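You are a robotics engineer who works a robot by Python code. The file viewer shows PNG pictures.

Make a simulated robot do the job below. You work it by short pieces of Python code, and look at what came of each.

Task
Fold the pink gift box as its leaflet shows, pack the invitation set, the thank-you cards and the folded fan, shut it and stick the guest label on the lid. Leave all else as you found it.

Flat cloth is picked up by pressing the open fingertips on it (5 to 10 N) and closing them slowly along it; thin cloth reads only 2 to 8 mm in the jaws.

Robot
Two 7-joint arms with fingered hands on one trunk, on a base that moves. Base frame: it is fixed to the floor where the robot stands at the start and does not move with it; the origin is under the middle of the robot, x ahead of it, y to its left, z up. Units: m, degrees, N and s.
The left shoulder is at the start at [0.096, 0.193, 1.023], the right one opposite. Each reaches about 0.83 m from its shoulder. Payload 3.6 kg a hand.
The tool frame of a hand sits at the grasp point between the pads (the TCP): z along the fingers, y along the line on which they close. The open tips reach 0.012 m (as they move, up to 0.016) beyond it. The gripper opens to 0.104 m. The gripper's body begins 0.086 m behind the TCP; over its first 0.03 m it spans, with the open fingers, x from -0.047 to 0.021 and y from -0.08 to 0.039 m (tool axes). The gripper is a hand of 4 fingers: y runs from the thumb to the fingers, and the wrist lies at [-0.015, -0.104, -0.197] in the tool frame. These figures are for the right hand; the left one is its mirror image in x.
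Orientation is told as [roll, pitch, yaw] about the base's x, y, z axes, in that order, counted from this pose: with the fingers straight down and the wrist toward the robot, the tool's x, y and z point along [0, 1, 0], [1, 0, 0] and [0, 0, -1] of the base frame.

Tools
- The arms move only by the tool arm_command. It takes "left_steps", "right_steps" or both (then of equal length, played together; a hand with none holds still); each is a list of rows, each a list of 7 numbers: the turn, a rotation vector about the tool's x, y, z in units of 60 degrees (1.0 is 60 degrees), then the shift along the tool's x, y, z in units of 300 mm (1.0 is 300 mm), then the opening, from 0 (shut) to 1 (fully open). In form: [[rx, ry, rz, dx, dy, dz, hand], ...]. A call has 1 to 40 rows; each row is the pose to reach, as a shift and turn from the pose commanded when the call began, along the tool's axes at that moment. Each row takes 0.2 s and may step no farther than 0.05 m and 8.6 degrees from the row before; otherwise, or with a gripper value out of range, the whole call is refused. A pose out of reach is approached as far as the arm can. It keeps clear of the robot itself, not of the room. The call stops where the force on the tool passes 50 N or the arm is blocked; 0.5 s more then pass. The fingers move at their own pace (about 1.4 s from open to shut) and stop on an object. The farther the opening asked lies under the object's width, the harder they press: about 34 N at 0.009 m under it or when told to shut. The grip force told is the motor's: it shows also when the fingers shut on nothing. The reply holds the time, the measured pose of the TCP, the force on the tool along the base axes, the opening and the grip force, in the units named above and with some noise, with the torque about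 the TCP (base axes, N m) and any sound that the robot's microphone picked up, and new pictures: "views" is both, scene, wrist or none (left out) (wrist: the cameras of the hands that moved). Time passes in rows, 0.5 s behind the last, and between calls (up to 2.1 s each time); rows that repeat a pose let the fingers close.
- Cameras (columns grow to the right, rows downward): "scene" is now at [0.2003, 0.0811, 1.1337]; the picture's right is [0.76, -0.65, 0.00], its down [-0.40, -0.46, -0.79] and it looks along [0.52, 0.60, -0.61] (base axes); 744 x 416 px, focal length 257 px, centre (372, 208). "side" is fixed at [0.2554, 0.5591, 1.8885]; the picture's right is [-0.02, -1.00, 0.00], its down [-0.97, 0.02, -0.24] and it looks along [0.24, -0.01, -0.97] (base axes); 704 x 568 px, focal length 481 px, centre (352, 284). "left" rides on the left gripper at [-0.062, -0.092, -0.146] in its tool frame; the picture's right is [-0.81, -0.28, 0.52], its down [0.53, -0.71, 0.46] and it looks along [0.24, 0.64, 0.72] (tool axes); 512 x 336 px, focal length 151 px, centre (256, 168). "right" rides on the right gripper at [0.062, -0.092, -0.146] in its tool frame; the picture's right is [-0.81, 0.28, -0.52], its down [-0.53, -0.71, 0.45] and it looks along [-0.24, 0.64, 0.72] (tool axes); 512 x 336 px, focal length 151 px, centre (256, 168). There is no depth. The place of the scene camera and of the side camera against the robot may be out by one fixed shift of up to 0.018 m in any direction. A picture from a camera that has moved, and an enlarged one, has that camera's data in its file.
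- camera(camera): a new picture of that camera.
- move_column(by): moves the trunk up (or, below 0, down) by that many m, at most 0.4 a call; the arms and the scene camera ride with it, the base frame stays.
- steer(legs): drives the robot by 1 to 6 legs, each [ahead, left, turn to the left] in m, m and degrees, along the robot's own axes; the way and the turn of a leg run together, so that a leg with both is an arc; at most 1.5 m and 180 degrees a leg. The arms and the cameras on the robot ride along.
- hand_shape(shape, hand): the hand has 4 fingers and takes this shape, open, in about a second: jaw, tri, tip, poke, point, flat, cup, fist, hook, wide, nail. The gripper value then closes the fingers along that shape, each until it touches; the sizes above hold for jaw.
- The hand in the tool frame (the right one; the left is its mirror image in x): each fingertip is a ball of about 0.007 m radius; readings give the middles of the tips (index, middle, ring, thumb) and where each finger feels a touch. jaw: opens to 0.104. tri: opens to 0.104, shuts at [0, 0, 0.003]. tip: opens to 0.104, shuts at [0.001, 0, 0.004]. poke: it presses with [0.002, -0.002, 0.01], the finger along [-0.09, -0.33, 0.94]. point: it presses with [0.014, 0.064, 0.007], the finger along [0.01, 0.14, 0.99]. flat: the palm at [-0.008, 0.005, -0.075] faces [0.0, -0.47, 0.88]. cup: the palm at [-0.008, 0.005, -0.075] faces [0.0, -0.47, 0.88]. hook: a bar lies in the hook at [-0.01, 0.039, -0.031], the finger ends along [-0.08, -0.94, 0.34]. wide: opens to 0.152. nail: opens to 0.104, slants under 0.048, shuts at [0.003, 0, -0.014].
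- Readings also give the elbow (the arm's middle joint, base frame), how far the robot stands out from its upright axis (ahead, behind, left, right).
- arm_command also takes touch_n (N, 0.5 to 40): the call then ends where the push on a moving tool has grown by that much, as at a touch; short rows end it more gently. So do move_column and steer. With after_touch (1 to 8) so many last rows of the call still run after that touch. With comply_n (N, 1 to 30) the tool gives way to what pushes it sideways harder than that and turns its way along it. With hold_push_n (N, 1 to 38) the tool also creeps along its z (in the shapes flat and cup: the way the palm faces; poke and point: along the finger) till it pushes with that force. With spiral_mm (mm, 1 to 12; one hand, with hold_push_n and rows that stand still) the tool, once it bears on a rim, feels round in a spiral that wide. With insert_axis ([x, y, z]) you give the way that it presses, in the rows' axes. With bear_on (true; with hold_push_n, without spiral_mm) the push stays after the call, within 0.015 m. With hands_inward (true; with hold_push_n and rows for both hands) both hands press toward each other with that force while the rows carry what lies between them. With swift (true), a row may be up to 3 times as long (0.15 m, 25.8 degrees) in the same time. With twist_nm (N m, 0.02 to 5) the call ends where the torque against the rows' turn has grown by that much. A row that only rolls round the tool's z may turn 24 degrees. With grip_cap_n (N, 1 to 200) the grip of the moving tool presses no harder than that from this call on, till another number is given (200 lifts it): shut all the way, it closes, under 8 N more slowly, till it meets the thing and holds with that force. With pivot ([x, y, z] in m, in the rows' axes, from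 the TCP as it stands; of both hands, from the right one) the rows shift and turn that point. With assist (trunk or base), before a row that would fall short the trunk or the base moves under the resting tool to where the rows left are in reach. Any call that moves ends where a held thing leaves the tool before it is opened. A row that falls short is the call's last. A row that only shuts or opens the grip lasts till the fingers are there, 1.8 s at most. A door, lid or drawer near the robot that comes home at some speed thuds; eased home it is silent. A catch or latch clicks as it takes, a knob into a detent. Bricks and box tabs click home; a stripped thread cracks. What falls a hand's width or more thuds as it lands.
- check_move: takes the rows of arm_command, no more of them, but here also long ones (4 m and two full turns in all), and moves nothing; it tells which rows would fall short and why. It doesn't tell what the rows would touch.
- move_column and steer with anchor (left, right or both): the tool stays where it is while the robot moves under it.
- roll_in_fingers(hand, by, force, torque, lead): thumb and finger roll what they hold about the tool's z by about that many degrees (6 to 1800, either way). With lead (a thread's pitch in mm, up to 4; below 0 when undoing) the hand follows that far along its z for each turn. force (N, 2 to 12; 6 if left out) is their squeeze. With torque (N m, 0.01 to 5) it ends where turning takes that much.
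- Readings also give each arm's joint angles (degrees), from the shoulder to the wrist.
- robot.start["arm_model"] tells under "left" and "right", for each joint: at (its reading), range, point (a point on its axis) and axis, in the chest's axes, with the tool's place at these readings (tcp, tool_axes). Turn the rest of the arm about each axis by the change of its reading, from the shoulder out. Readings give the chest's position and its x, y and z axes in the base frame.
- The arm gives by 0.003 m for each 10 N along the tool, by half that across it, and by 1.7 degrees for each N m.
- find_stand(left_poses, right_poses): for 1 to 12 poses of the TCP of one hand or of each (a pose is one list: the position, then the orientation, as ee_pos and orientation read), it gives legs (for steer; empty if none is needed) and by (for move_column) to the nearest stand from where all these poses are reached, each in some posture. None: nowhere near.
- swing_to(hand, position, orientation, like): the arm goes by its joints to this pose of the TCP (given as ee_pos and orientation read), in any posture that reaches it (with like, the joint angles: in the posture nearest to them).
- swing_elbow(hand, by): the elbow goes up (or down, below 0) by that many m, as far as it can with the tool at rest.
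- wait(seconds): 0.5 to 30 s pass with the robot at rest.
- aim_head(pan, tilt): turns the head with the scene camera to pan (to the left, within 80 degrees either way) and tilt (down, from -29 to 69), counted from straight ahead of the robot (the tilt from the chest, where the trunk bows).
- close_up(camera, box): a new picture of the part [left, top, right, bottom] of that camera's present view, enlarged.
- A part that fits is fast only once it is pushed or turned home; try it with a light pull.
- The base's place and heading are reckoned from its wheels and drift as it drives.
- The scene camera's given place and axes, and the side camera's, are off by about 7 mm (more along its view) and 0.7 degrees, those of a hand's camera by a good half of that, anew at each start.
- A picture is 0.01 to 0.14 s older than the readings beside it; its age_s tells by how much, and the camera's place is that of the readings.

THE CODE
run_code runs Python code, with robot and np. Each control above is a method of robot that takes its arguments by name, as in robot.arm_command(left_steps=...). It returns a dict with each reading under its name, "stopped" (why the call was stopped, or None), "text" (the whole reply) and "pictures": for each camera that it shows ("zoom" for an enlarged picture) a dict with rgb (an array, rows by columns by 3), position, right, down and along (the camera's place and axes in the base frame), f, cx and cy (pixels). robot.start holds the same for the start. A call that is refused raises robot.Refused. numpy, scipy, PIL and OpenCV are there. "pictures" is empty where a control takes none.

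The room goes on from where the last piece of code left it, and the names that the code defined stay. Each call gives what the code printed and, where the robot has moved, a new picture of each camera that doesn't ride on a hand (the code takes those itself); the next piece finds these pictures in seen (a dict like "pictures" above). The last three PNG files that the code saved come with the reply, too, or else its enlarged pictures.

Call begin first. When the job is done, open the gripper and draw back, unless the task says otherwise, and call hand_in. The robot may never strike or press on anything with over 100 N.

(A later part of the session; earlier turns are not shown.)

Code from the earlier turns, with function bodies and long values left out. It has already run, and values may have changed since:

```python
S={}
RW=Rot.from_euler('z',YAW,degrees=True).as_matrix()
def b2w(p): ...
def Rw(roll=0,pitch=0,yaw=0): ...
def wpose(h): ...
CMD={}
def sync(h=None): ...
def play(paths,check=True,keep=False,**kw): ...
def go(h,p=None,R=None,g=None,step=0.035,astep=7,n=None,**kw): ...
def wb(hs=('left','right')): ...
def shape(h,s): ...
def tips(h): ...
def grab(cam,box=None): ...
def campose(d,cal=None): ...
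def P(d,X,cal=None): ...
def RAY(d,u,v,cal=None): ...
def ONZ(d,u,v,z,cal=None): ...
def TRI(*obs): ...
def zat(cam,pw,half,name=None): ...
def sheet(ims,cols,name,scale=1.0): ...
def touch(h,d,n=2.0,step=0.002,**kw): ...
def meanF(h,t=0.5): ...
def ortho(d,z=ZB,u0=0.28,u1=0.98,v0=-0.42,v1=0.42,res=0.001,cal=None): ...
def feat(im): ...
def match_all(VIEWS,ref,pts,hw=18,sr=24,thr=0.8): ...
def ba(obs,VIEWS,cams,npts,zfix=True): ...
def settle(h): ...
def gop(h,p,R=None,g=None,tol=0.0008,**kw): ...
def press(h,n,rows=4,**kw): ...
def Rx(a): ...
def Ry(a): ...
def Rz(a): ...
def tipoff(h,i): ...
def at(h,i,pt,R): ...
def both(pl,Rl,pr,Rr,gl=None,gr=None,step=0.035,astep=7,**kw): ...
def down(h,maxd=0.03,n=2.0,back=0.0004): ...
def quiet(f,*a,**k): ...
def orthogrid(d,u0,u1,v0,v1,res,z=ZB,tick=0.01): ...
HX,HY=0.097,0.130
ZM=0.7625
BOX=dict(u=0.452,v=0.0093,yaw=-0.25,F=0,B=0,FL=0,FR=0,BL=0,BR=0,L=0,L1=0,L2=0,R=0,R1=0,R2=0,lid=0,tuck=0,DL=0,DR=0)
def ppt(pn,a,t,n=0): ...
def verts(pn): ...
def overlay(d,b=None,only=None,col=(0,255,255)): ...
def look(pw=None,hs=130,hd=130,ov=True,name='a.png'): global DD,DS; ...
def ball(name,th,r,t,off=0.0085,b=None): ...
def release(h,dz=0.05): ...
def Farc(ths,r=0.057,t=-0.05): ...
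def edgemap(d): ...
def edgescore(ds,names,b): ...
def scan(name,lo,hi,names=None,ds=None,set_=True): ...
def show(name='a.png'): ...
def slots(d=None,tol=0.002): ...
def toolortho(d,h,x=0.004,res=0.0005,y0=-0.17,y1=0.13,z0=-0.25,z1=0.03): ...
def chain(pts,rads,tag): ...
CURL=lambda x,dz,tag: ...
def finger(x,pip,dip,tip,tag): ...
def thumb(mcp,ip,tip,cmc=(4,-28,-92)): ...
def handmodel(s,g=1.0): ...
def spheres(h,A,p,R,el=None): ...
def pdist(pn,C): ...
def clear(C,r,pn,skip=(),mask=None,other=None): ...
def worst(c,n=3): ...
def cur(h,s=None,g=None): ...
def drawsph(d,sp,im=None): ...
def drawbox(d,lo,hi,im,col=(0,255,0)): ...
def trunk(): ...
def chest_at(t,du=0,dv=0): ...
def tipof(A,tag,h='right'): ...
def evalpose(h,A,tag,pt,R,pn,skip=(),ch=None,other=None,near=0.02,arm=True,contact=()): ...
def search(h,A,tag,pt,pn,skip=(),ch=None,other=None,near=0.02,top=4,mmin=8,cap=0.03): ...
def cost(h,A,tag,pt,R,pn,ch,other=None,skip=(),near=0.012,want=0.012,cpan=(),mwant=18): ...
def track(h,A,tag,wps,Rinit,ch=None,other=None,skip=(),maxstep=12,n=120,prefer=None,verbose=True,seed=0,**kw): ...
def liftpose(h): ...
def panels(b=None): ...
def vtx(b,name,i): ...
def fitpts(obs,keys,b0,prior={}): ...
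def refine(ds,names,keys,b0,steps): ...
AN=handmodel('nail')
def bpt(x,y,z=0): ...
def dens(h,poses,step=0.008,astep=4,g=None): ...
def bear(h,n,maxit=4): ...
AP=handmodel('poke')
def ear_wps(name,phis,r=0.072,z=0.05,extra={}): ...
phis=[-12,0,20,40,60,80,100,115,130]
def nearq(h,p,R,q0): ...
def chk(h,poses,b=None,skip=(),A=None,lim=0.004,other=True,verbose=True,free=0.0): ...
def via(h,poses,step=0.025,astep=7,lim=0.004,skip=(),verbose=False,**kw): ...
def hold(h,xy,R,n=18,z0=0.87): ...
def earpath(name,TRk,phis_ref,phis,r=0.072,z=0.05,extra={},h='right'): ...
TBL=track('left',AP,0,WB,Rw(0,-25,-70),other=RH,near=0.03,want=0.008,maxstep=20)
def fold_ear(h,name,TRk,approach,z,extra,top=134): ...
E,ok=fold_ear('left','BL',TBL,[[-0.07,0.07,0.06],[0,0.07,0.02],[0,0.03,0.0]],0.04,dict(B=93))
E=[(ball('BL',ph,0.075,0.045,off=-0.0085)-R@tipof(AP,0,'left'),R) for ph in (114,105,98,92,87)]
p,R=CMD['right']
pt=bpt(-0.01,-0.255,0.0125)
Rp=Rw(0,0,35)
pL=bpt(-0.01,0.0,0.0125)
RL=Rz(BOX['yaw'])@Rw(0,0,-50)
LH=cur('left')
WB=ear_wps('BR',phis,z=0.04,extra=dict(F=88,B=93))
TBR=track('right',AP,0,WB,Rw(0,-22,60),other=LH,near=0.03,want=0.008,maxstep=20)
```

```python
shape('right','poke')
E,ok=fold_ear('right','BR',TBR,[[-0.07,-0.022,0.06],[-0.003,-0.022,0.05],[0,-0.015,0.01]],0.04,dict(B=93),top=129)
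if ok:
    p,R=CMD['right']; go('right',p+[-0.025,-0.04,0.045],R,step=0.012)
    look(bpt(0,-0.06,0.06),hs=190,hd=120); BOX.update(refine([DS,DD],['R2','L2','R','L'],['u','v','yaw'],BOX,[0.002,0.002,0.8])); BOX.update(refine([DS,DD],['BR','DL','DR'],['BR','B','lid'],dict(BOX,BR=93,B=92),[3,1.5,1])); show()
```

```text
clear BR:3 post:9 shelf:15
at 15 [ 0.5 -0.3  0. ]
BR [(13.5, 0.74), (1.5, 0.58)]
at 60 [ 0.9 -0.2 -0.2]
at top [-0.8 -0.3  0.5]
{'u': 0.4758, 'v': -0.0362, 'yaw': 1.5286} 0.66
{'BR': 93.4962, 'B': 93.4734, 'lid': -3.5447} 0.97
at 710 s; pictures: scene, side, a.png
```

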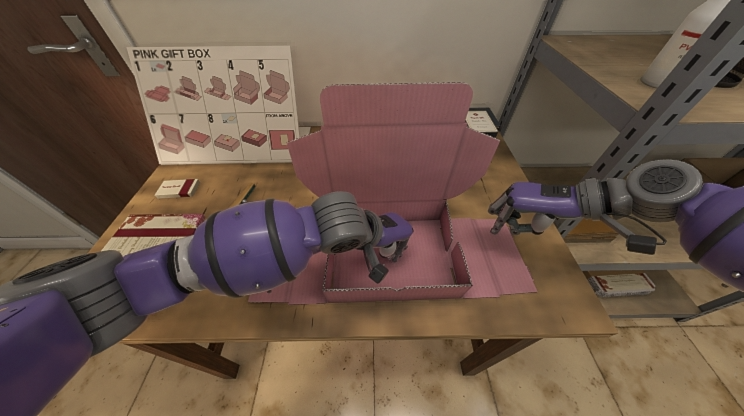

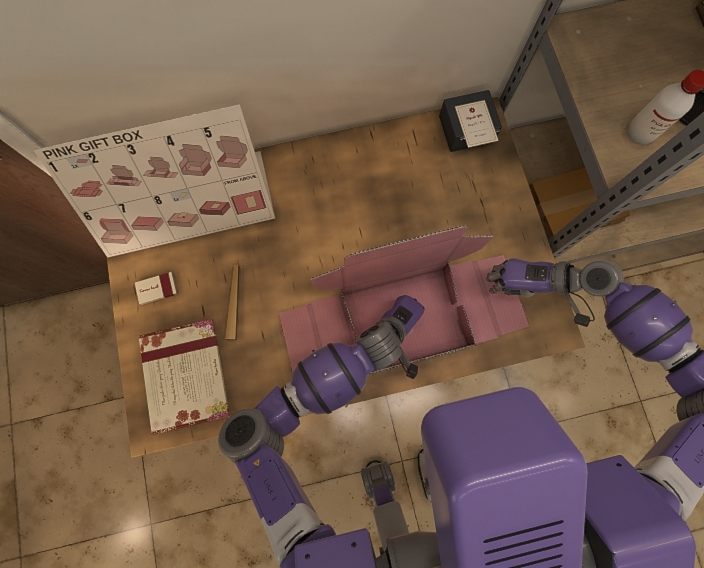

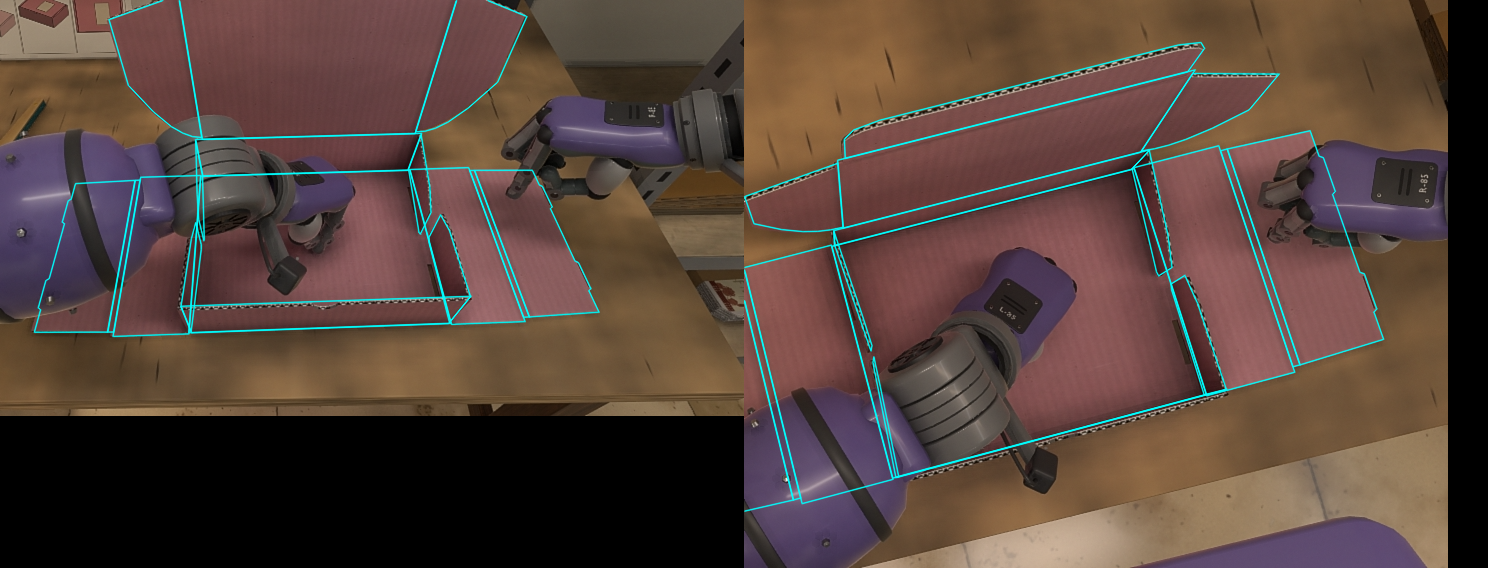

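```python
scan('F',78,95); BOX.update(refine([DS,DD],['FR','F','FL'],['FR','F','FL'],BOX,[1.5,1,1.5]))
via('right',[(np.array([0.44,-0.29,0.87]),Rw(0,-12,75))]); shape('right','nail'); go('right',g=0.55,n=4); TH=tipoff('right',3); print(TH)
Rn=Rz(BOX['yaw'])@Rw(0,-12,84)
t0=bpt(-0.015,-0.295,0.02)
via('right',[(t0-Rn@TH+[0,0,0.03],Rn),(t0-Rn@TH,Rn)],verbose=True); gop('right',t0-Rn@TH,Rn)
quiet(touch,'right',[0,0,-0.02],n=2,step=0.001); print(meanF('right').round(1),tips('right')[3]); sync('right')
inw=Rz(BOX['yaw'])@np.array([0,1.0,0])
p0,R=CMD['right']; p0=p0+[0,0,-0.0004]
for dv in np.arange(0.005,0.018,0.0015):
    go('right',p0+dv*inw,R,step=0.001,keep=True); F=meanF('right'); print(round(dv,4),F.round(1),tips('right')[3],S['right_touch'] if 'right_touch' in S['text'] else '')
    if F@inw<-3.3: break
zat('scene',tips('right')[3],62,'a.png')
```

```text
F [(84.5, 1.02)]
{'FR': 91.2933, 'F': 84.4905, 'FL': 92.6836} 0.96
[-0.0002 -0.0303 -0.0078]
clear table:13 R2:16 R1:30
[-0.3  0.2  0. ] [ 0.4688 -0.3354  0.7694]
0.005 [ 0.6 -0.1  2.2] [ 0.4674 -0.3328  0.7682] [None, None, None, [-0.0031, -0.034, 0.0008]]
0.0065 [-0.1 -0.9  2.9] [ 0.4666 -0.3316  0.7678] [None, None, None, [-0.0031, -0.035, 0.0028]]
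0.008 [ 0.  -1.2  2.6] [ 0.4683 -0.3272  0.7688] [None, None, None, [-0.0038, -0.0333, 0.0017]]
0.0095 [ 0.3 -0.6  2.8] [ 0.4681 -0.3273  0.7689] [None, None, None, [-0.0041, -0.0347, 0.0009]]
0.011 [ 0.4 -0.4  2.7] [ 0.4677 -0.3249  0.7678] [None, None, None, [-0.0037, -0.0341, 0.0013]]
0.0125 [-0.1 -0.9  1.5] [ 0.4666 -0.3227  0.7696] [None, None, None, [-0.0039, -0.0341, 0.0014]]
0.014 [0.4 0.1 0.5] [ 0.4658 -0.3231  0.7684] [None, None, None, [-0.0025, -0.0354, 0.0009]]
0.0155 [-0.6 -1.7  1. ] [ 0.4673 -0.322   0.7694] [None, None, None, [0.0015, -0.0336, -0.0017]]
0.017 [-0.1 -3.   2.3] [ 0.4666 -0.3198  0.7694] [None, None, None, [0.002, -0.035, 0.0007]]
at 734 s; pictures: scene, side, a.png
```

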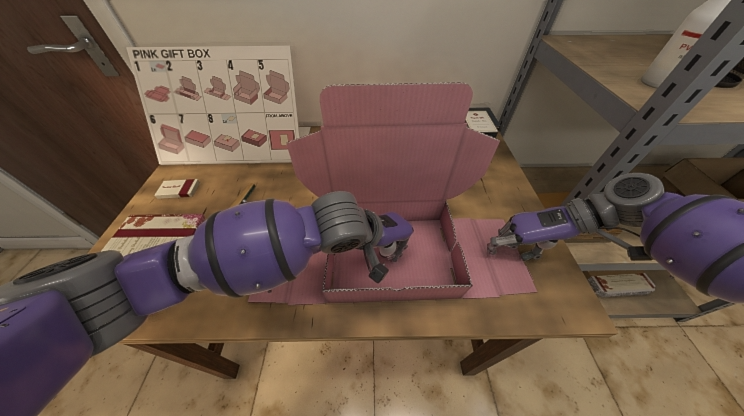

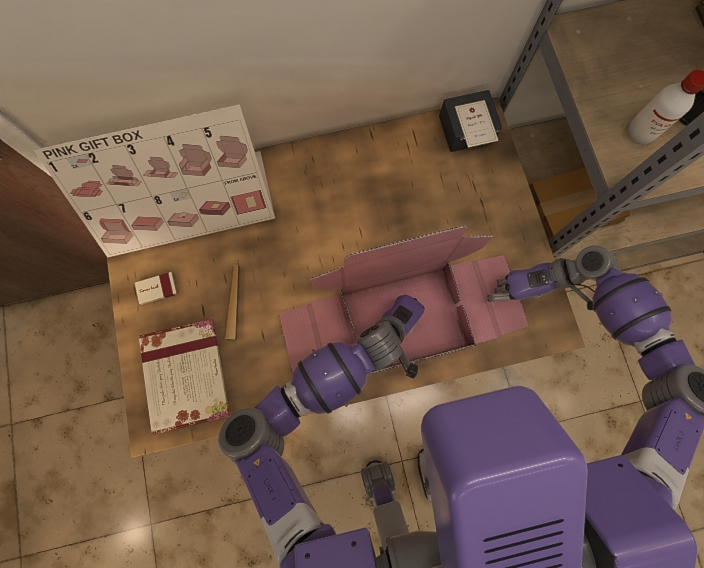

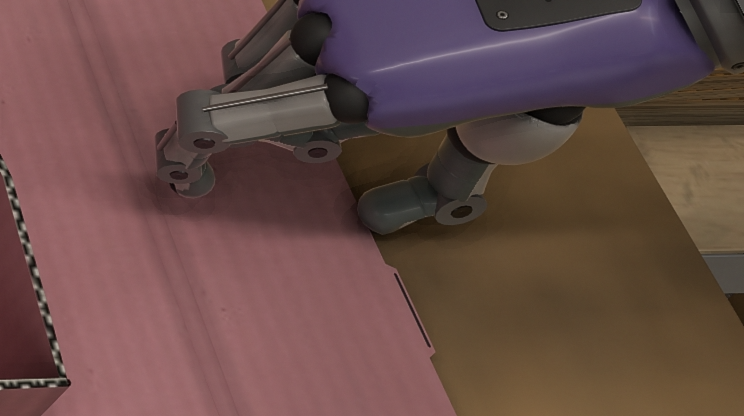

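```python
TH=np.array([-0.0003,-0.0365,-0.0077])
def pry(h,inw,hs,H=3.2):
    p0,R=CMD[h];adj=0.0008
    for z in hs:
        sh=1.25*max(z-0.001,0)**2/(2*0.152)
        go(h,p0+(sh+adj)*inw+[0,0,z],R,step=0.0015,keep=True);F=meanF(h,0.5);f=-F@inw
        tc='%s_touch'%h in S['text']
        print(z,round(adj,4),F.round(1),tips(h)[3],S[h+'_touch'][3] if tc else None)
        if not tc or f<0.5: return False
        adj+=np.clip((H-f)*0.0005,-0.001,0.001)
    return True
ok=pry('right',inw,[0.002,0.005,0.009,0.014,0.02,0.026,0.032,0.038,0.044,0.05])
look(bpt(0,-0.18,0.03),hs=120,hd=90,ov=False)
```

```text
0.002 0.0008 [ 0.1 -2.  -0.2] [ 0.4666 -0.3176  0.772 ] [0.0035, -0.0343, 0.0005]
0.005 0.0014 [-0.  -1.1 -0.3] [ 0.4668 -0.3178  0.7738] [0.0031, -0.0353, 0.0006]
0.009 0.0024 [ 0.1 -1.4 -0.2] [ 0.468  -0.3165  0.7805] [-0.0046, -0.0333, 0.0008]
0.014 0.0033 [-0.1  0.2 -0.2] [ 0.4652 -0.3152  0.7828] None
at 739 s; pictures: scene, side, a.png
```

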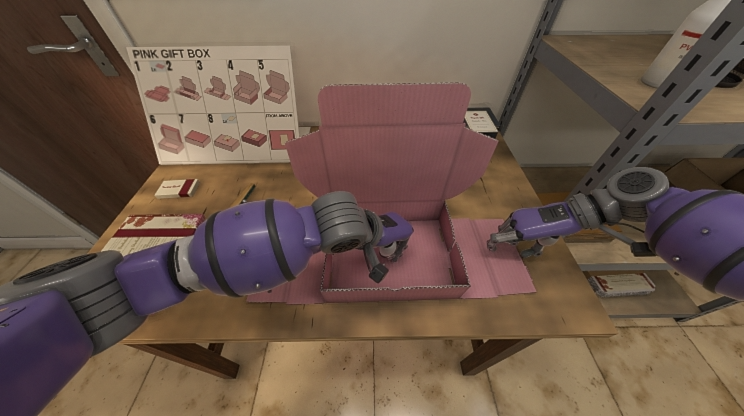

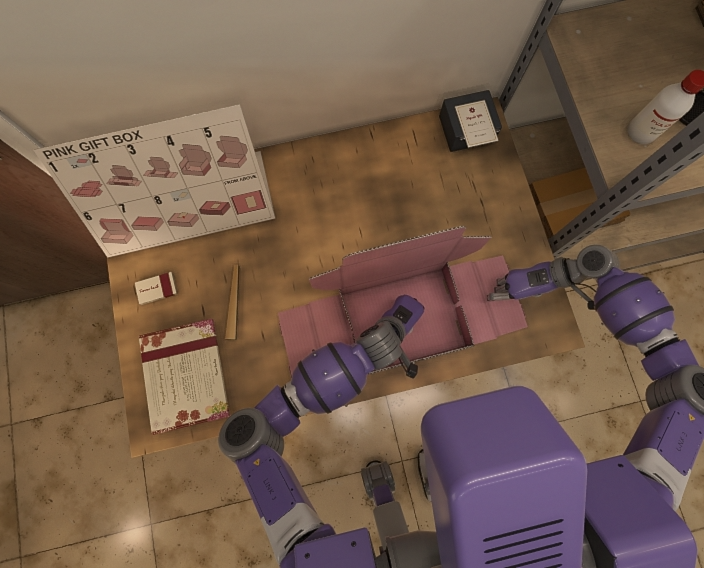

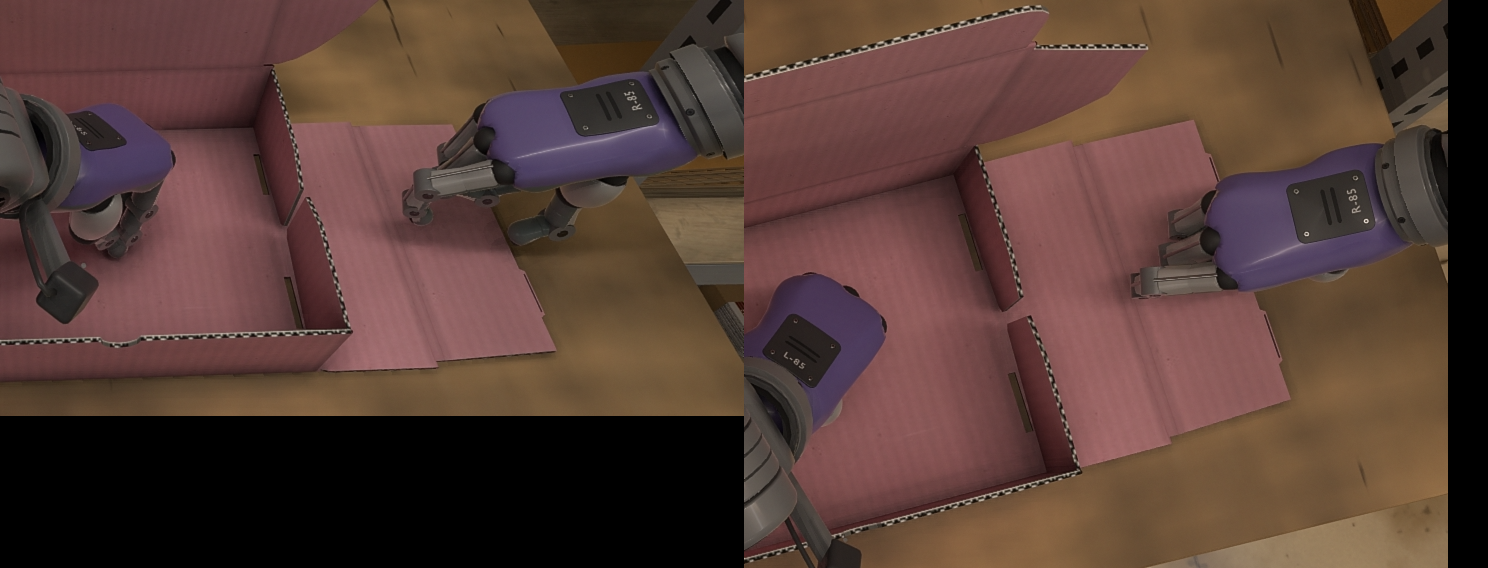

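```python
print(meanF('left')); wb()
look(bpt(0,-0.06,0.04),hs=190,hd=130); slots(DD); BOX.update(refine([DS,DD],['R2','R','L2','L','F'],['u','v','yaw','R','R1'],BOX,[0.001,0.001,0.3,0.7,0.7])); show()
```

```text
[0.1977 0.3974 2.62  ]
left [ 0.4686 -0.0377  0.7741] [  0.1  -0.8 -48.6] F [-0.2  1.9  2.6] w 0.0 33.9 J [ 78  28 -77 104  38 -57  27]
right [ 0.4692 -0.2775  0.7821] [ -0.1 -12.   85.3] F [ 0.8  0.2 -0.5] w 0.0566 0.1 J [ 66  58 -49  75 118 -70 -91]
floor [ 0.4762 -0.0321  1.1857] from 2 slots
{'u': 0.4758, 'v': -0.0322, 'yaw': 1.3157, 'R': 2.2747, 'R1': -1.4183} 0.76
at 740 s; pictures: scene, side, a.png
```

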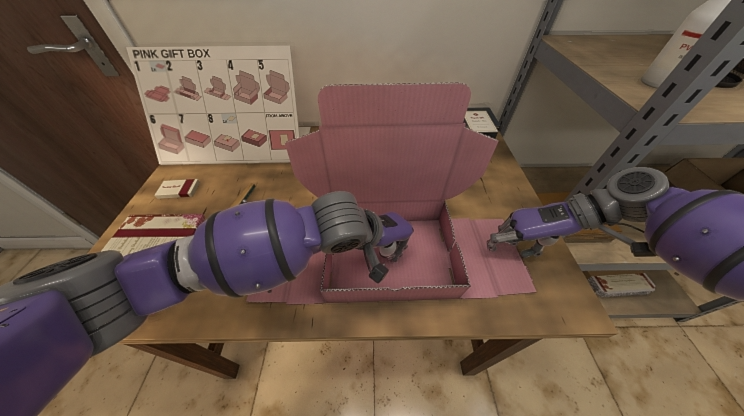

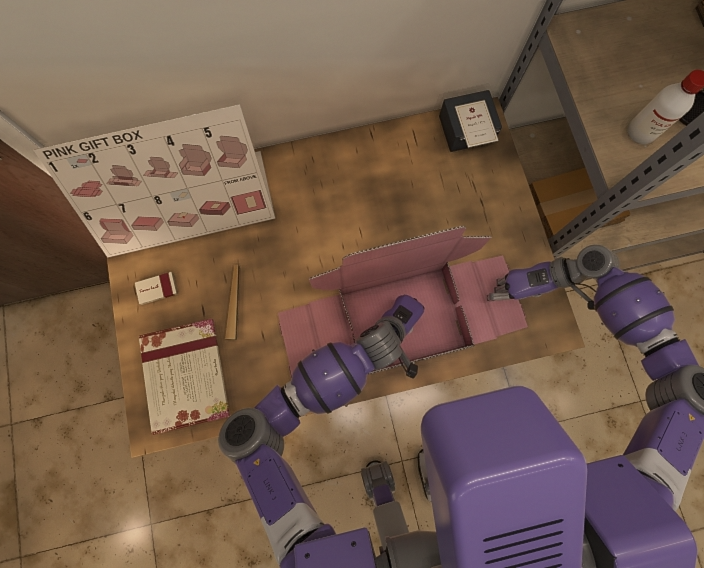

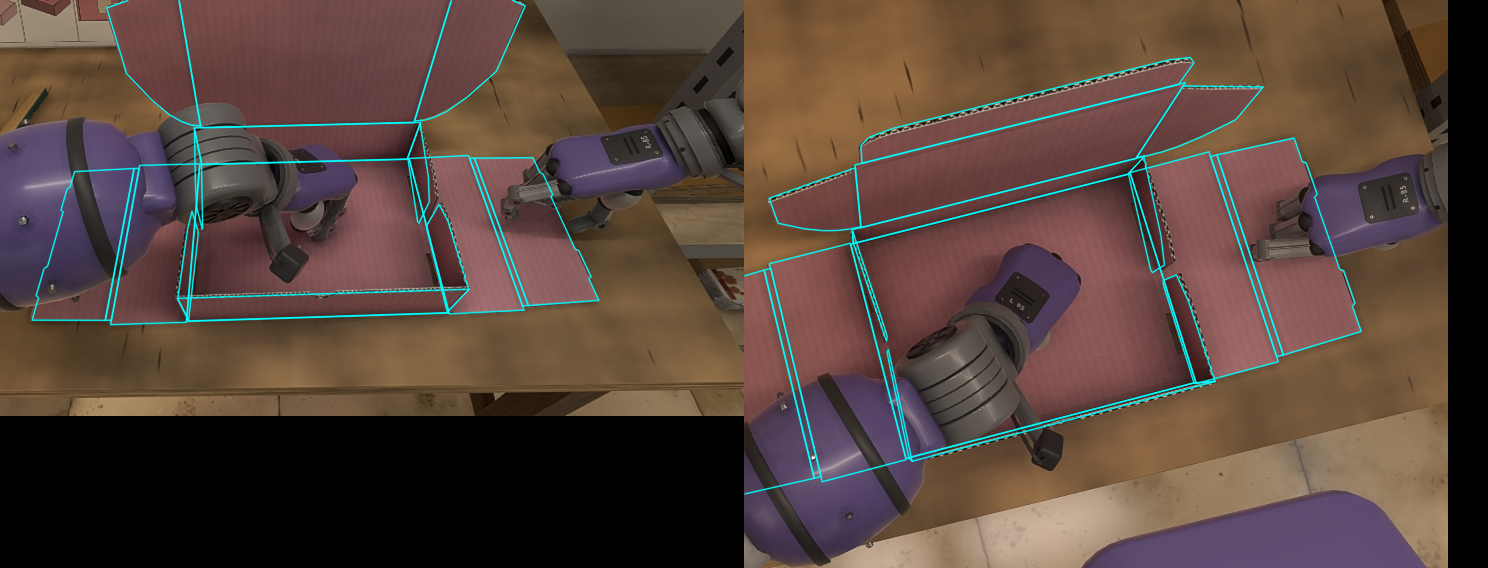

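```python
def rehold(h,n=20):
    F=meanF(h)
    if F[2]<n-3:
        p,R=wpose(h); CMD[h]=(p-[0,0,F[2]*0.0001],R); bear(h,n,5)
    else: print('hold ok',F.round(1))
def nail_in(h,o,s,Rn,x=-0.015):
    inw=Rz(BOX['yaw'])@np.array([0,-s,0.]);T=TH*[(-1 if h=='left' else 1),1,1]
    t0=bpt(x,s*0.296,0.018)
    gop(h,t0-Rn@T,Rn,step=0.008)
    quiet(touch,h,[0,0,-0.02],n=2,step=0.001); meanF(h); sync(h)
    rehold(o,22)
    p0,R=CMD[h]; p0=p0+[0,0,-0.0003]
    for dv in [0.007]+list(np.arange(0.009,0.022,0.0012)):
        go(h,p0+dv*inw,R,step=0.0012,keep=True); F=meanF(h); print(round(dv,4),F.round(1),tips(h)[3],S[h+'_touch'][3] if h+'_touch' in S['text'] else '')
        if F@inw<-3.3-0.3*max(F[2],0): break
    return inw
p,R=CMD['right']; go('right',p+[0,-0.016,0.002],R,step=0.005)
inw=nail_in('right','left',-1,Rn)
ok=pry('right',inw,[0.002,0.005,0.009,0.014,0.02,0.026,0.032,0.038,0.044,0.05])
print(RW.T@S['left_mean force'])
look(bpt(0,-0.18,0.03),hs=120,hd=90,ov=False)
```

```text
bear [-2.1  2.4 22.3] [ 0.4706 -0.0398  0.7735]
0.007 [-0.3 -0.5  1.3] [ 0.4646 -0.3215  0.7692] [-0.0037, -0.0345, 0.0005]
0.009 [ 0.3 -0.5  2. ] [ 0.4653 -0.3189  0.7679] [-0.0019, -0.0342, 0.0013]
0.0102 [ 0.2 -0.5  1.2] [ 0.4667 -0.3178  0.7681] [-0.0004, -0.0326, -0.0008]
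0.0114 [ 0.3 -1.8  1.2] [ 0.4665 -0.3175  0.7698] [0.0013, -0.0346, -0.0012]
0.0126 [ 0.3 -2.3  2.8] [ 0.4667 -0.3178  0.7705] [0.001, -0.0352, -0.0004]
0.0138 [ 0.8 -3.4  2.5] [ 0.466  -0.3177  0.7696] [-0.0001, -0.0348, 0.0]
0.015 [ 0.  -4.8  3.3] [ 0.4663 -0.3174  0.7696] [0.0009, -0.0355, 0.0]
0.002 0.0008 [ 0.8 -7.7 -0.1] [ 0.4668 -0.3176  0.7711] [0.0022, -0.0355, -0.0005]
0.005 -0.0002 [ 0.2 -7.4 -0.1] [ 0.4675 -0.3175  0.7725] [0.0014, -0.0354, -0.0001]
0.009 -0.0012 [ 0.7 -5.6  0. ] [ 0.4657 -0.3172  0.7774] [-0.0011, -0.0341, 0.0006]
0.014 -0.0022 [ 1.6 -4.1  0.7] [ 0.4671 -0.3163  0.7809] [-0.0018, -0.0336, 0.0013]
0.02 -0.0027 [ 1.1 -3.7 -0.2] [ 0.4654 -0.3155  0.7872] [-0.0023, -0.0343, 0.0008]
0.026 -0.0029 [-0.3 -3.4  0.4] [ 0.466  -0.3151  0.7942] [-0.0018, -0.034, 0.0007]
0.032 -0.003 [-1.5 -3.5  0. ] [ 0.4666 -0.3131  0.8001] [-0.003, -0.0339, 0.0012]
0.038 -0.0032 [ 0.4 -0.5 -0.1] [ 0.4671 -0.3092  0.8061] None
[-1.3289  2.3406 21.8   ]
at 776 s; pictures: scene, side, a.png
```

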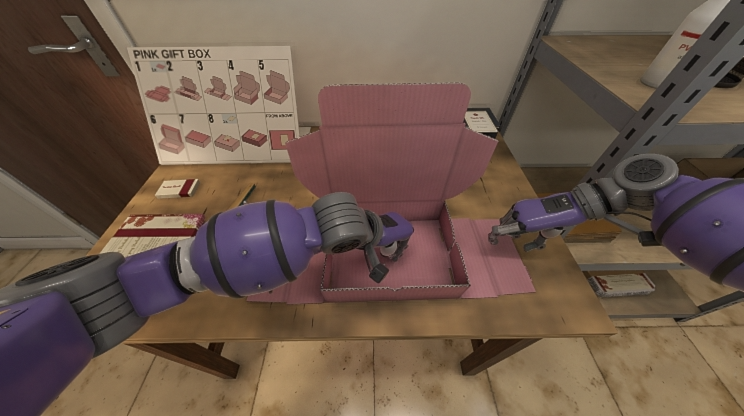

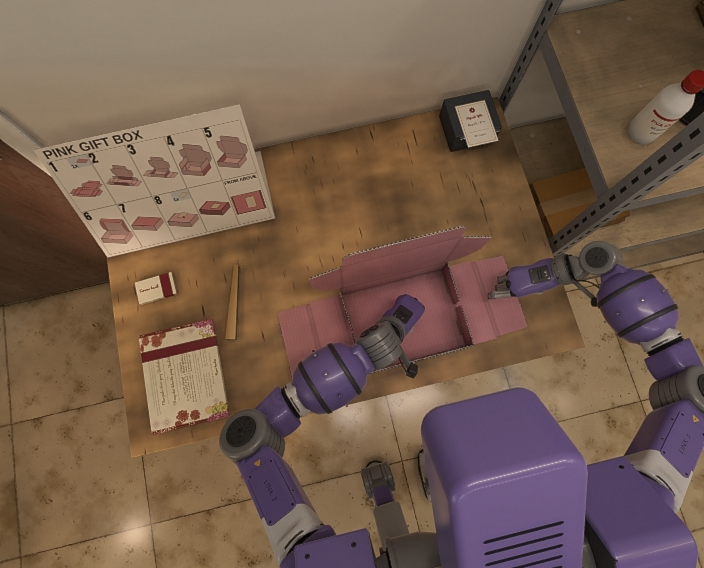

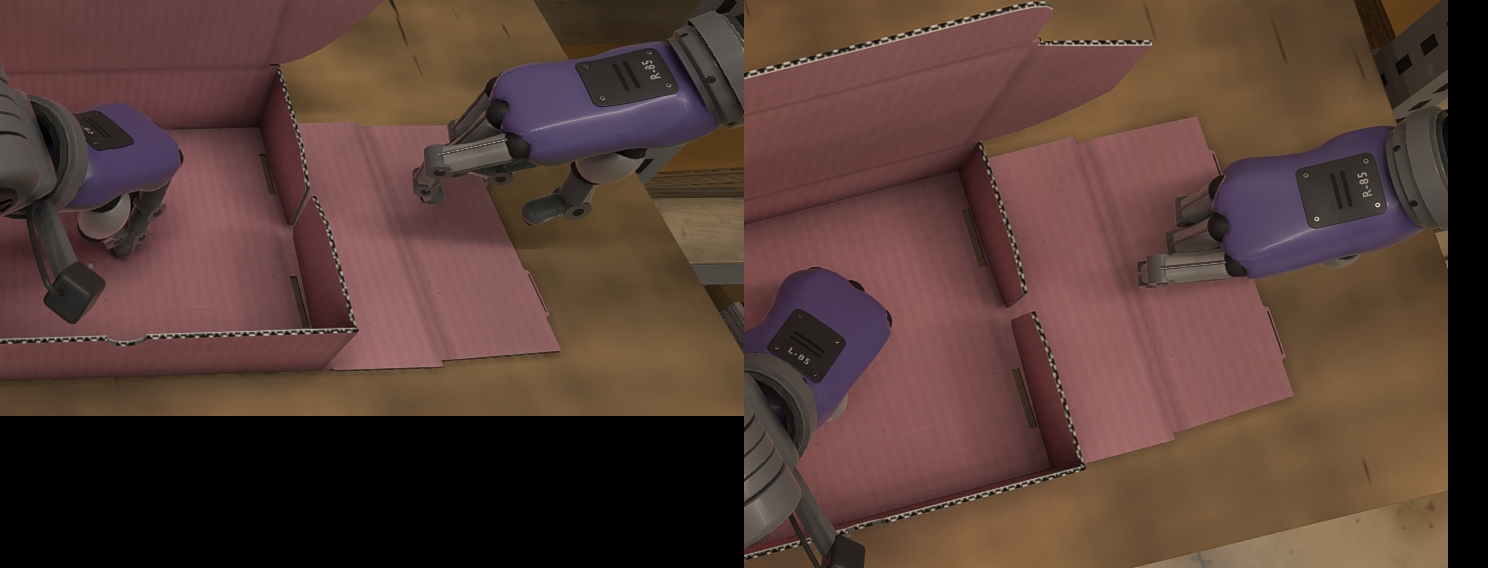

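```python
def locate(hs=200,hd=140,names=('R2','R','L2','L','F'),extra=[],steps=[]):
    look(bpt(0.01,0,0.05),hs=hs,hd=hd)
    if slots(DD) is None or extra: BOX.update(refine([DS,DD],list(names),['u','v','yaw']+extra,BOX,[0.001,0.001,0.3]+steps))
def pinch_front(h,t,pitch=0,cap=20):
    gp=ppt(panels()['F'],0.046,t); Rg=Rz(BOX['yaw'])@Rw(0,BOX['F']-90+pitch,0)
    via(h,[(gp+[0.015,0,0.06],Rg)]); go(h,g=0.35,n=5); via(h,[(gp+[0,0,0.04],Rg)]); gop(h,gp,Rg,step=0.01)
    go(h,g=0.0,n=5,grip_cap_n=cap,keep=True); wb([h]); return CMD[h]
def tiltpose(g0,a):
    c=bpt(HX,0,-0.0015);T=Rz(BOX['yaw'])@Ry(a)@Rz(-BOX['yaw']);return (c+T@(g0[0]-c),T@g0[1],0.0)
def unpinch(h):
    go(h,g=0.35,n=5,keep=True,grip_cap_n=200); p,R=CMD[h]; go(h,p+[0,0,0.045],R,step=0.012); go(h,p+[0.03,0,0.07],R,g=0.0,n=5)
Rn=Rz(BOX['yaw'])@Rw(0,-36,75)
go('right',bpt(-0.045,-0.315,0.03)-Rn@TH,Rn,step=0.01); gop('right',bpt(-0.045,-0.305,0.0095)-Rn@TH,Rn,step=0.005); wb(['right'])
release('left',0.03); p,R=CMD['left']; via('left',[(p+[-0.02,0,0.06],R)],skip=('base',))
BOX.update(R=0.5,R1=0); locate(); show('b.png')
g0=pinch_front('left',0.022,pitch=3)
play({'left':[tiltpose(g0,a) for a in np.linspace(1,12,10)]},keep=True); print(meanF('left'))
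look(bpt(0,-0.1,0.05),hs=190,hd=130); dr=zat('right',tips('right')[3],110)
TB=refine([DS,DD,dr],['R2','R','L2','F'],['u','v','z','yaw','pitch','roll','R'],dict(BOX,u=BOX['u']+0.002,z=ZM+0.02,pitch=12),[0.002,0.002,0.002,0.7,1,1,1])
sheet([overlay(DS,TB),overlay(DD,TB),overlay(dr,TB)],2,'a.png'); print(verts(panels(TB)['R2'])[[1,5,6,10]])
```

```text
right [ 0.4471 -0.3057  0.7883] [  0.5 -36.4  75.9] F [-1.3  0.5  0. ] w 0.0571 0.1 J [  51   57  -36   61  144  -79 -110]
floor [ 0.4768 -0.0321  1.1132] from 2 slots
left [ 0.3753 -0.0121  0.808 ] [-0.3 -3.   1. ] F [ 0.1 -0.1  0.1] w 0.0 20.3 J [  68   21  -81  127    3 -107   84]
left_touch: [[-0.0052, -0.0012, 0.004], [0.0103, -0.0013, 0.0024], [0.0277, -0.0016, 0.0005], [0.0002, -0.0039, 0.0034]]
[-0.1166  0.2193 -0.27  ]
{'u': 0.4764, 'v': -0.0315, 'z': 0.7876, 'yaw': 1.0827, 'pitch': 11.7758, 'roll': 0.9763, 'R': 0.75} 0.53
[[ 0.3921 -0.3151  0.8035]
 [ 0.4479 -0.3141  0.7918]
 [ 0.5144 -0.3128  0.7779]
 [ 0.5702 -0.3118  0.7663]]
at 794 s; pictures: scene, side, b.png, a.png
```

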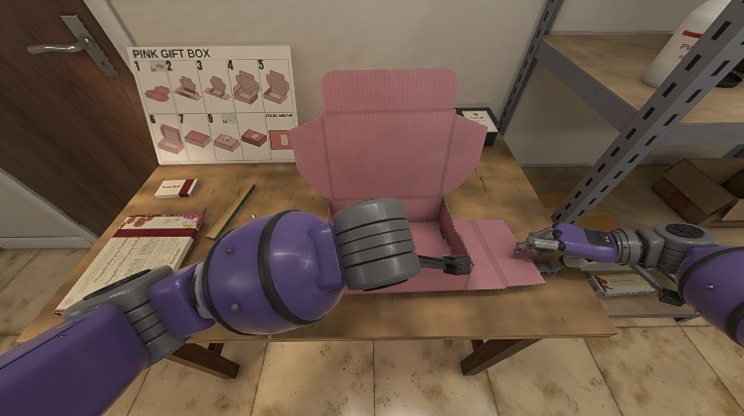

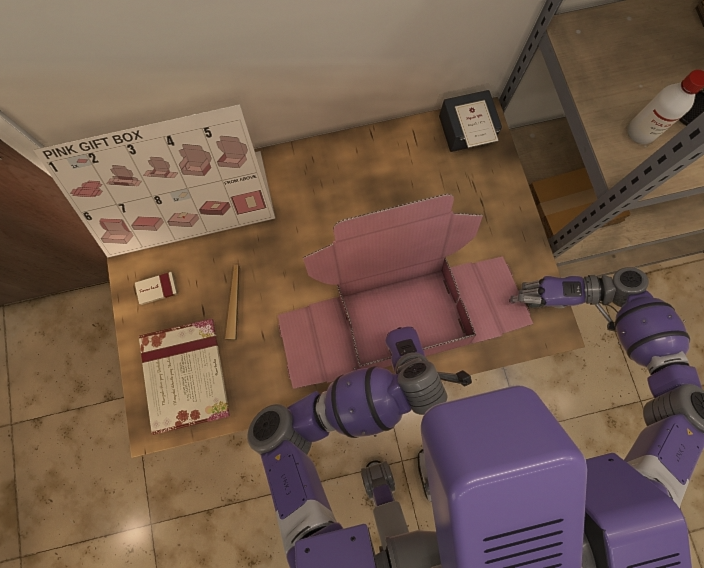

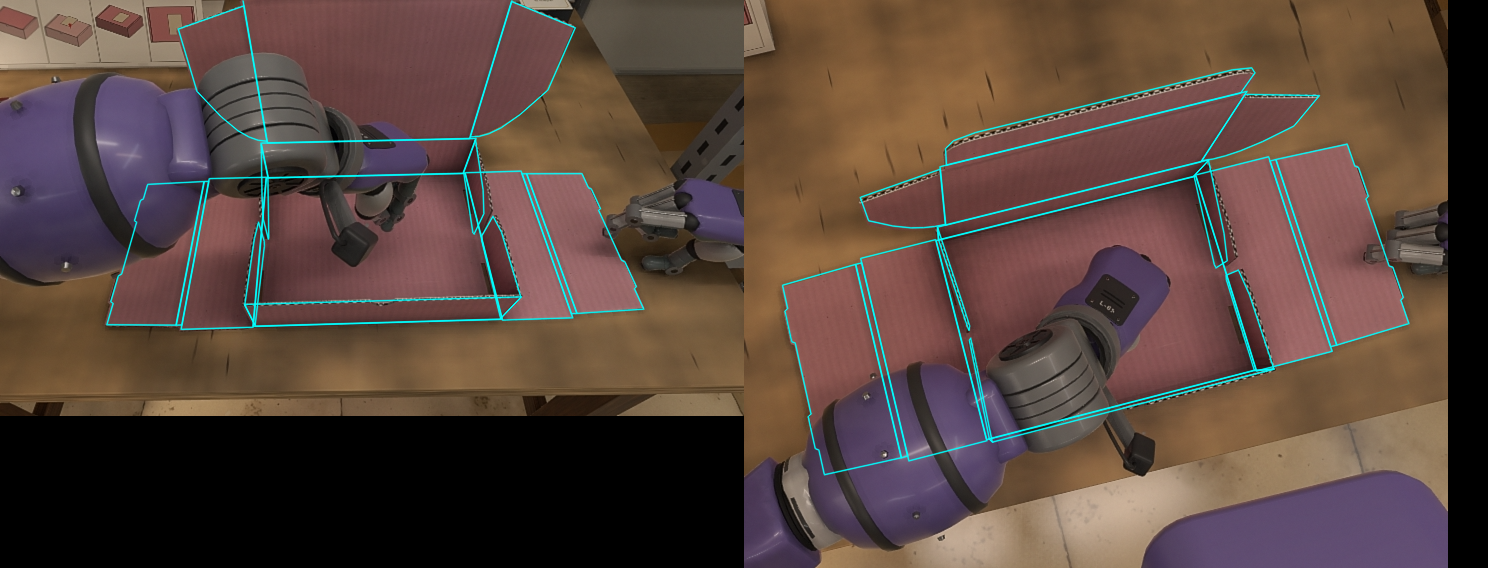

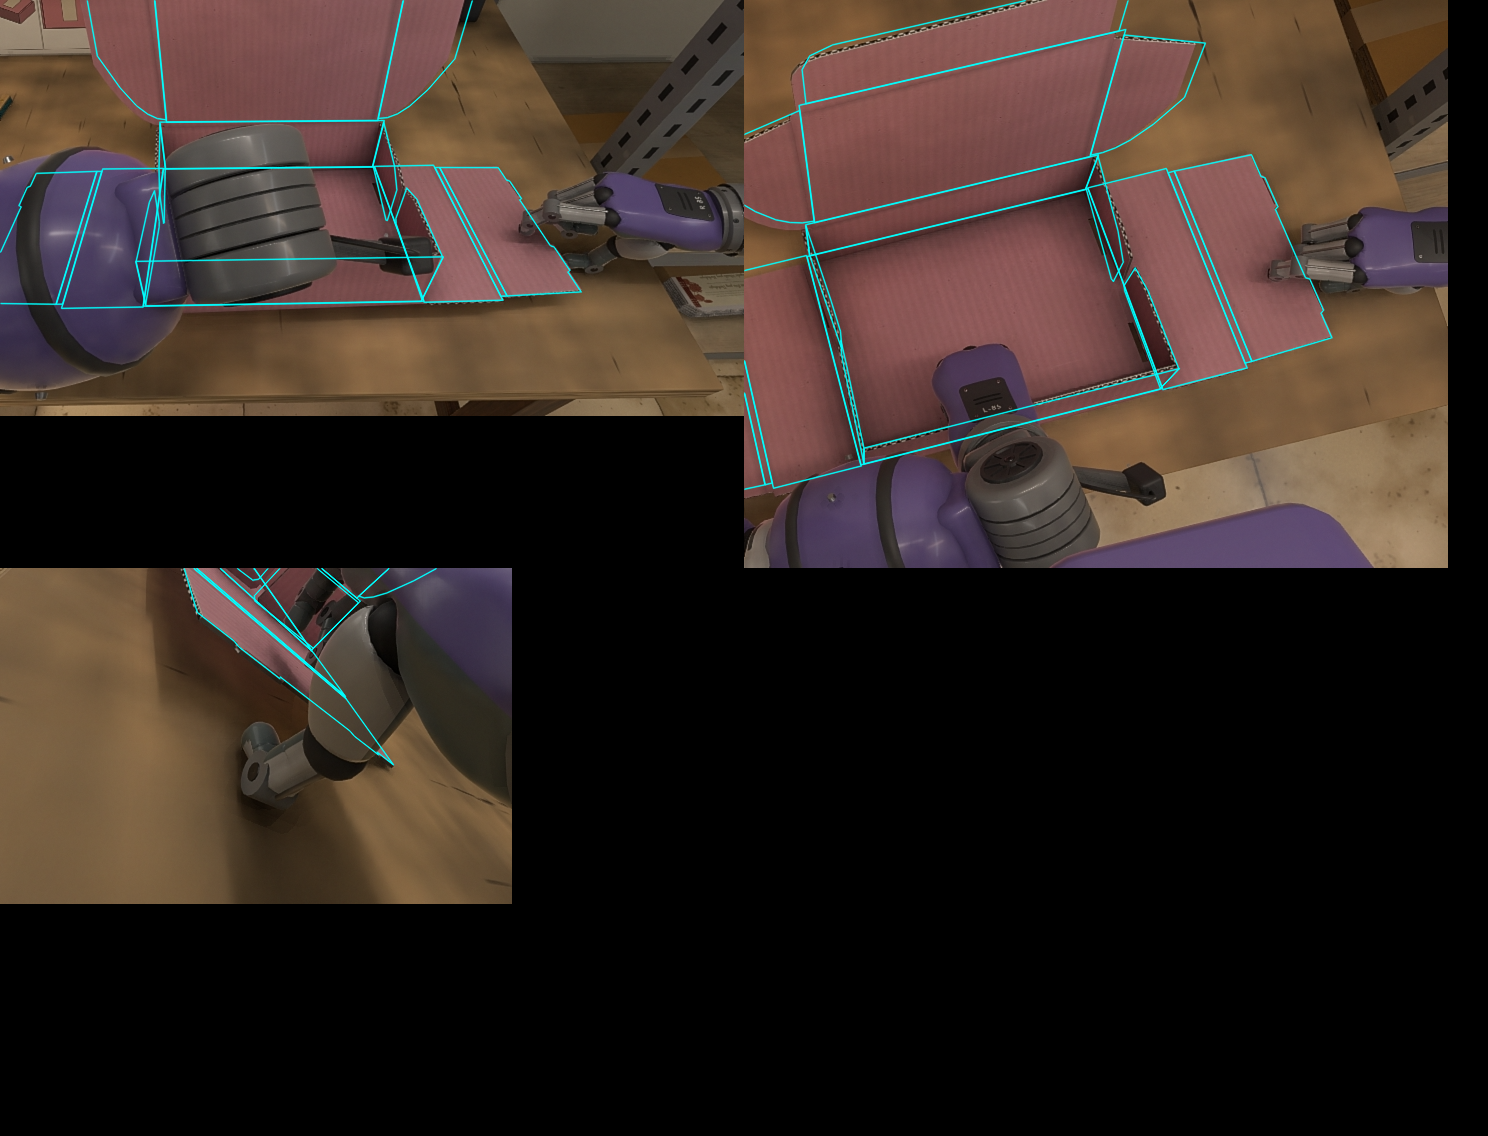

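```python
go('right',bpt(-0.015,-0.267,0.0095)-Rn@TH,Rn,step=0.005,keep=True); print(tips('right')[3],meanF('right').round(1))
play({'left':[tiltpose(g0,a) for a in np.linspace(11,0.3,10)]},keep=True)
unpinch('left')
pL=bpt(-0.005,0.035,0.0125);RL=Rz(BOX['yaw'])@Rw(0,0,-50)
BOX.update(R=6,R1=1,R2=1); hold('left',pL,RL,n=22,z0=0.885)
locate(); BOX.update(refine([DS,DD],['F','FR','FL'],['F','FR','FL'],BOX,[1.5,1.5,1.5])); BOX.update(refine([DS,DD],['BR','BL','DR','DL'],['B','BR','BL','lid'],BOX,[1,1.5,1.5,1])); show(); wb()
```

```text
[ 0.4665 -0.3007  0.7724] [0.1 0.  0.3]
bear [-0.4 -4.1 19.4] [ 0.4721 -0.0002  0.7711]
no slot fit 2
{'u': 0.4738, 'v': -0.0323, 'yaw': 2.2783} 0.74
{'F': 87.209, 'FR': 91.1357, 'FL': 92.7777} 0.96
{'B': 93.872, 'BR': 88.5205, 'BL': 91.3449, 'lid': -4.5601} 0.97
left [ 0.4721 -0.0002  0.7711] [  0.2  -0.6 -49.1] F [-0.9 -5.1 19.3] w 0.0001 33.8 J [ 74  33 -71 105  41 -56  20]
right [ 0.4755 -0.268   0.7881] [  0.6 -36.4  76. ] F [-0.7  0.5 -0.6] w 0.0571 0.1 J [  55   53  -38   62  140  -75 -106]
left_touch: [[-0.004, -0.0021, 0.0023], [0.0078, 0.0029, 0.0003], -, -]
right_touch: [-, -, -, [0.0002, -0.0308, -0.0134]]
at 818 s; pictures: scene, side, a.png
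```

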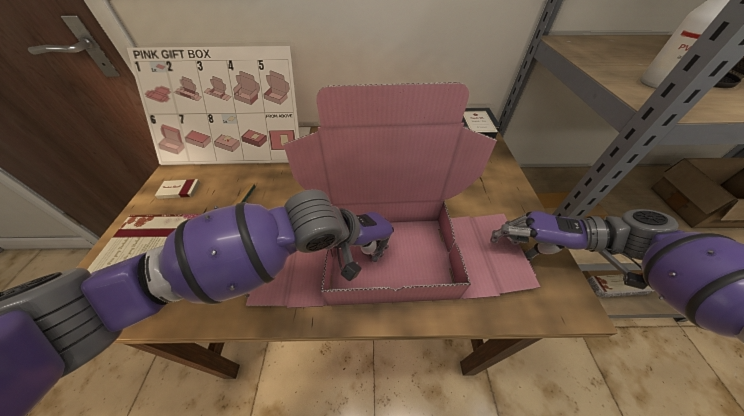

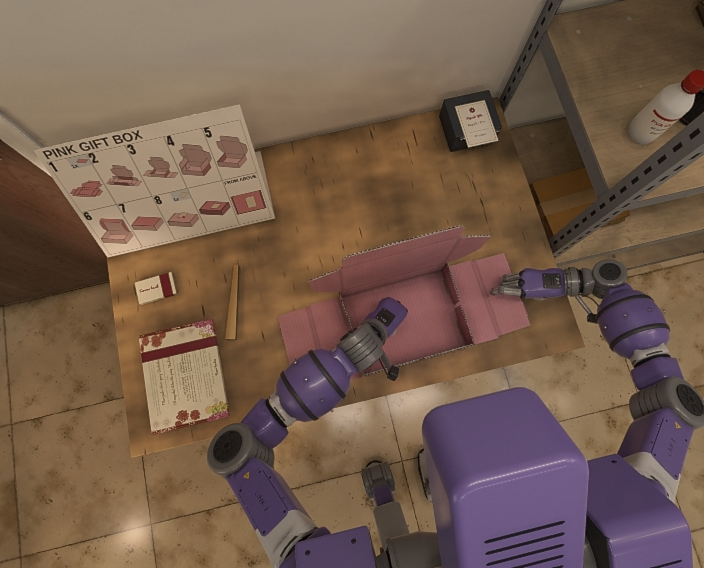

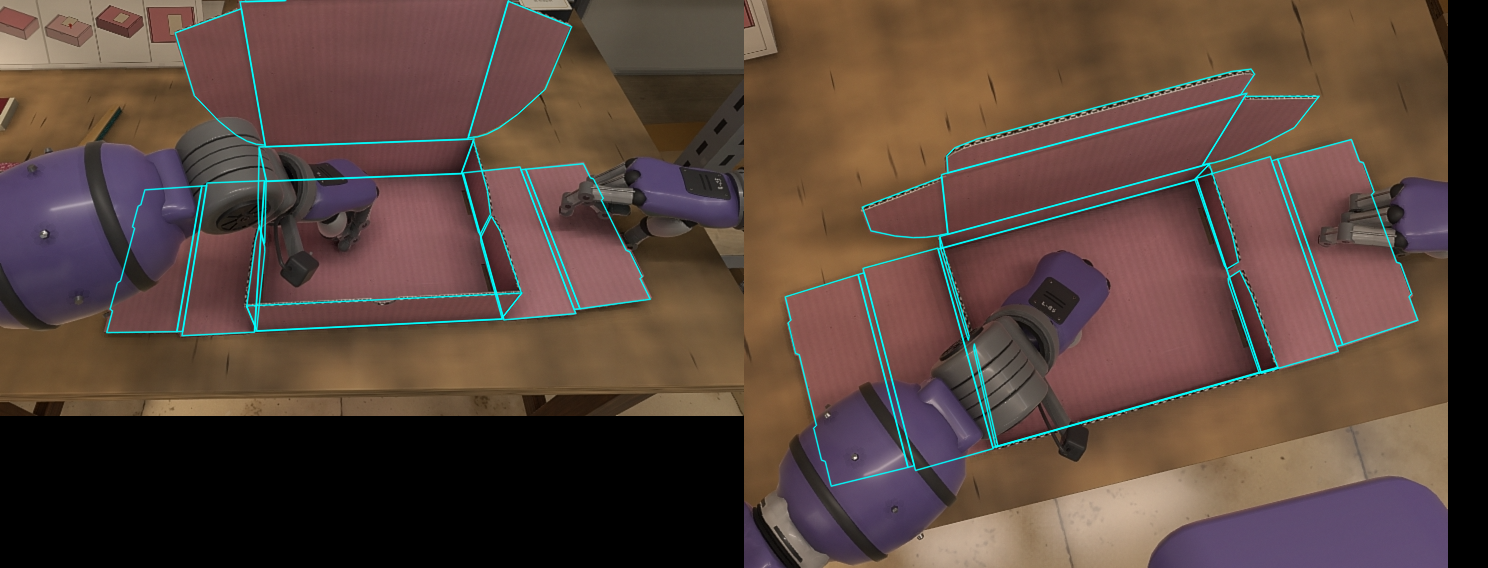

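```python
LH=cur('left')
def side_wps(nm,sts,a=0.056,x=-0.015):
    W=[]
    for th,rho in sts:
        b=dict(BOX);b[nm]=th;b[nm+'1']=b[nm+'2']=rho;pn=panels(b);W.append((ppt(pn[nm+'2'],a,x,-0.0089),pn))
    return W
sts=[(7,2),(15,6),(25,10),(35,13),(45,14),(55,15)]
WR=side_wps('R',sts); TRr=track('right',AN,3,WR,CMD['right'][1],other=LH,near=0.03,maxstep=16,want=0.012)
for pt,pn in WR: print(round(1000*pdist(pn['DR'],np.vstack([ppt(pn['R2'],a,0.092) for a in np.linspace(0,0.072,10)])).min(),1),end=' ')
```

```text
0 [ 0.469 -0.299  0.774] [  0. -36.  77.] J 0.0 m 41 R2:-0 table:20 R1:35 R:37 [ 57.  55. -43.  63. -37.  74.  73.]
1 [ 0.469 -0.294  0.801] [  0. -36.  77.] J 0.0 m 43 R2:3 table:47 R1:51 R:53 [ 55.  57. -39.  69. -38.  72.  78.]
2 [ 0.469 -0.281  0.831] [  0. -36.  77.] J 0.0 m 45 R2:9 R1:67 DR:67 R:70 [ 53.  59. -34.  77. -40.  69.  84.]
3 [ 0.468 -0.262  0.854] [  0. -36.  77.] J 0.0 m 50 R2:14 DR:57 post:75 R1:76 [ 55.  62. -37.  83. -39.  65.  87.]
4 [ 0.467 -0.243  0.871] [  0. -36.  77.] J 0.0 m 52 R2:18 DR:56 R1:74 R:80 [ 54.  61. -34.  89. -42.  62.  92.]
5 [ 0.466 -0.221  0.884] [  0. -36.  77.] J 0.0 m 50 R2:17 DR:57 R1:71 lid:74 [ 53.  60. -32.  93. -45.  60.  97.]
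101.3 91.7 78.6 59.7 33.7 7.4
at 818 s; pictures: none, as the robot has not moved
```

```python
play({'right':dens('right',TRr[1:])},keep=True); print(meanF('right').round(1),(RW.T@S['left_mean force']).round(1))
look(bpt(0,-0.1,0.07),hs=190,hd=130)
TB=refine([DS,DD],['R2','R'],['R','R1','R2'],dict(BOX,R=55,R1=15,R2=15),[2.5,2,2]); sheet([overlay(DS,TB),overlay(DD,TB)],2,'b.png')
play({'right':dens('right',TRr[-2:0:-1])},keep=True); print(meanF('right').round(1))
p,R=CMD['right']; go('right',p+[0,-0.035,0.0],R,step=0.008); go('right',p+[-0.02,-0.045,0.09],R,step=0.015)
look(bpt(0,-0.1,0.05),hs=190,hd=130)
BOX.update(refine([DS,DD],['R2','R'],['R','R1','R2'],dict(BOX,R=20,R1=3,R2=3),[2.5,1.5,1.5])); show()
```

```text
[-0.5 -1.   0.2] [-0.2 -4.3 19.6]
{'R': 58.3265, 'R1': 8.7556, 'R2': 10.0621} 0.81
[-0.2 -0.  -0.1]
{'R': 26.6633, 'R1': 2.6558, 'R2': 2.4428} 0.91
at 831 s; pictures: scene, side, b.png, a.png
```

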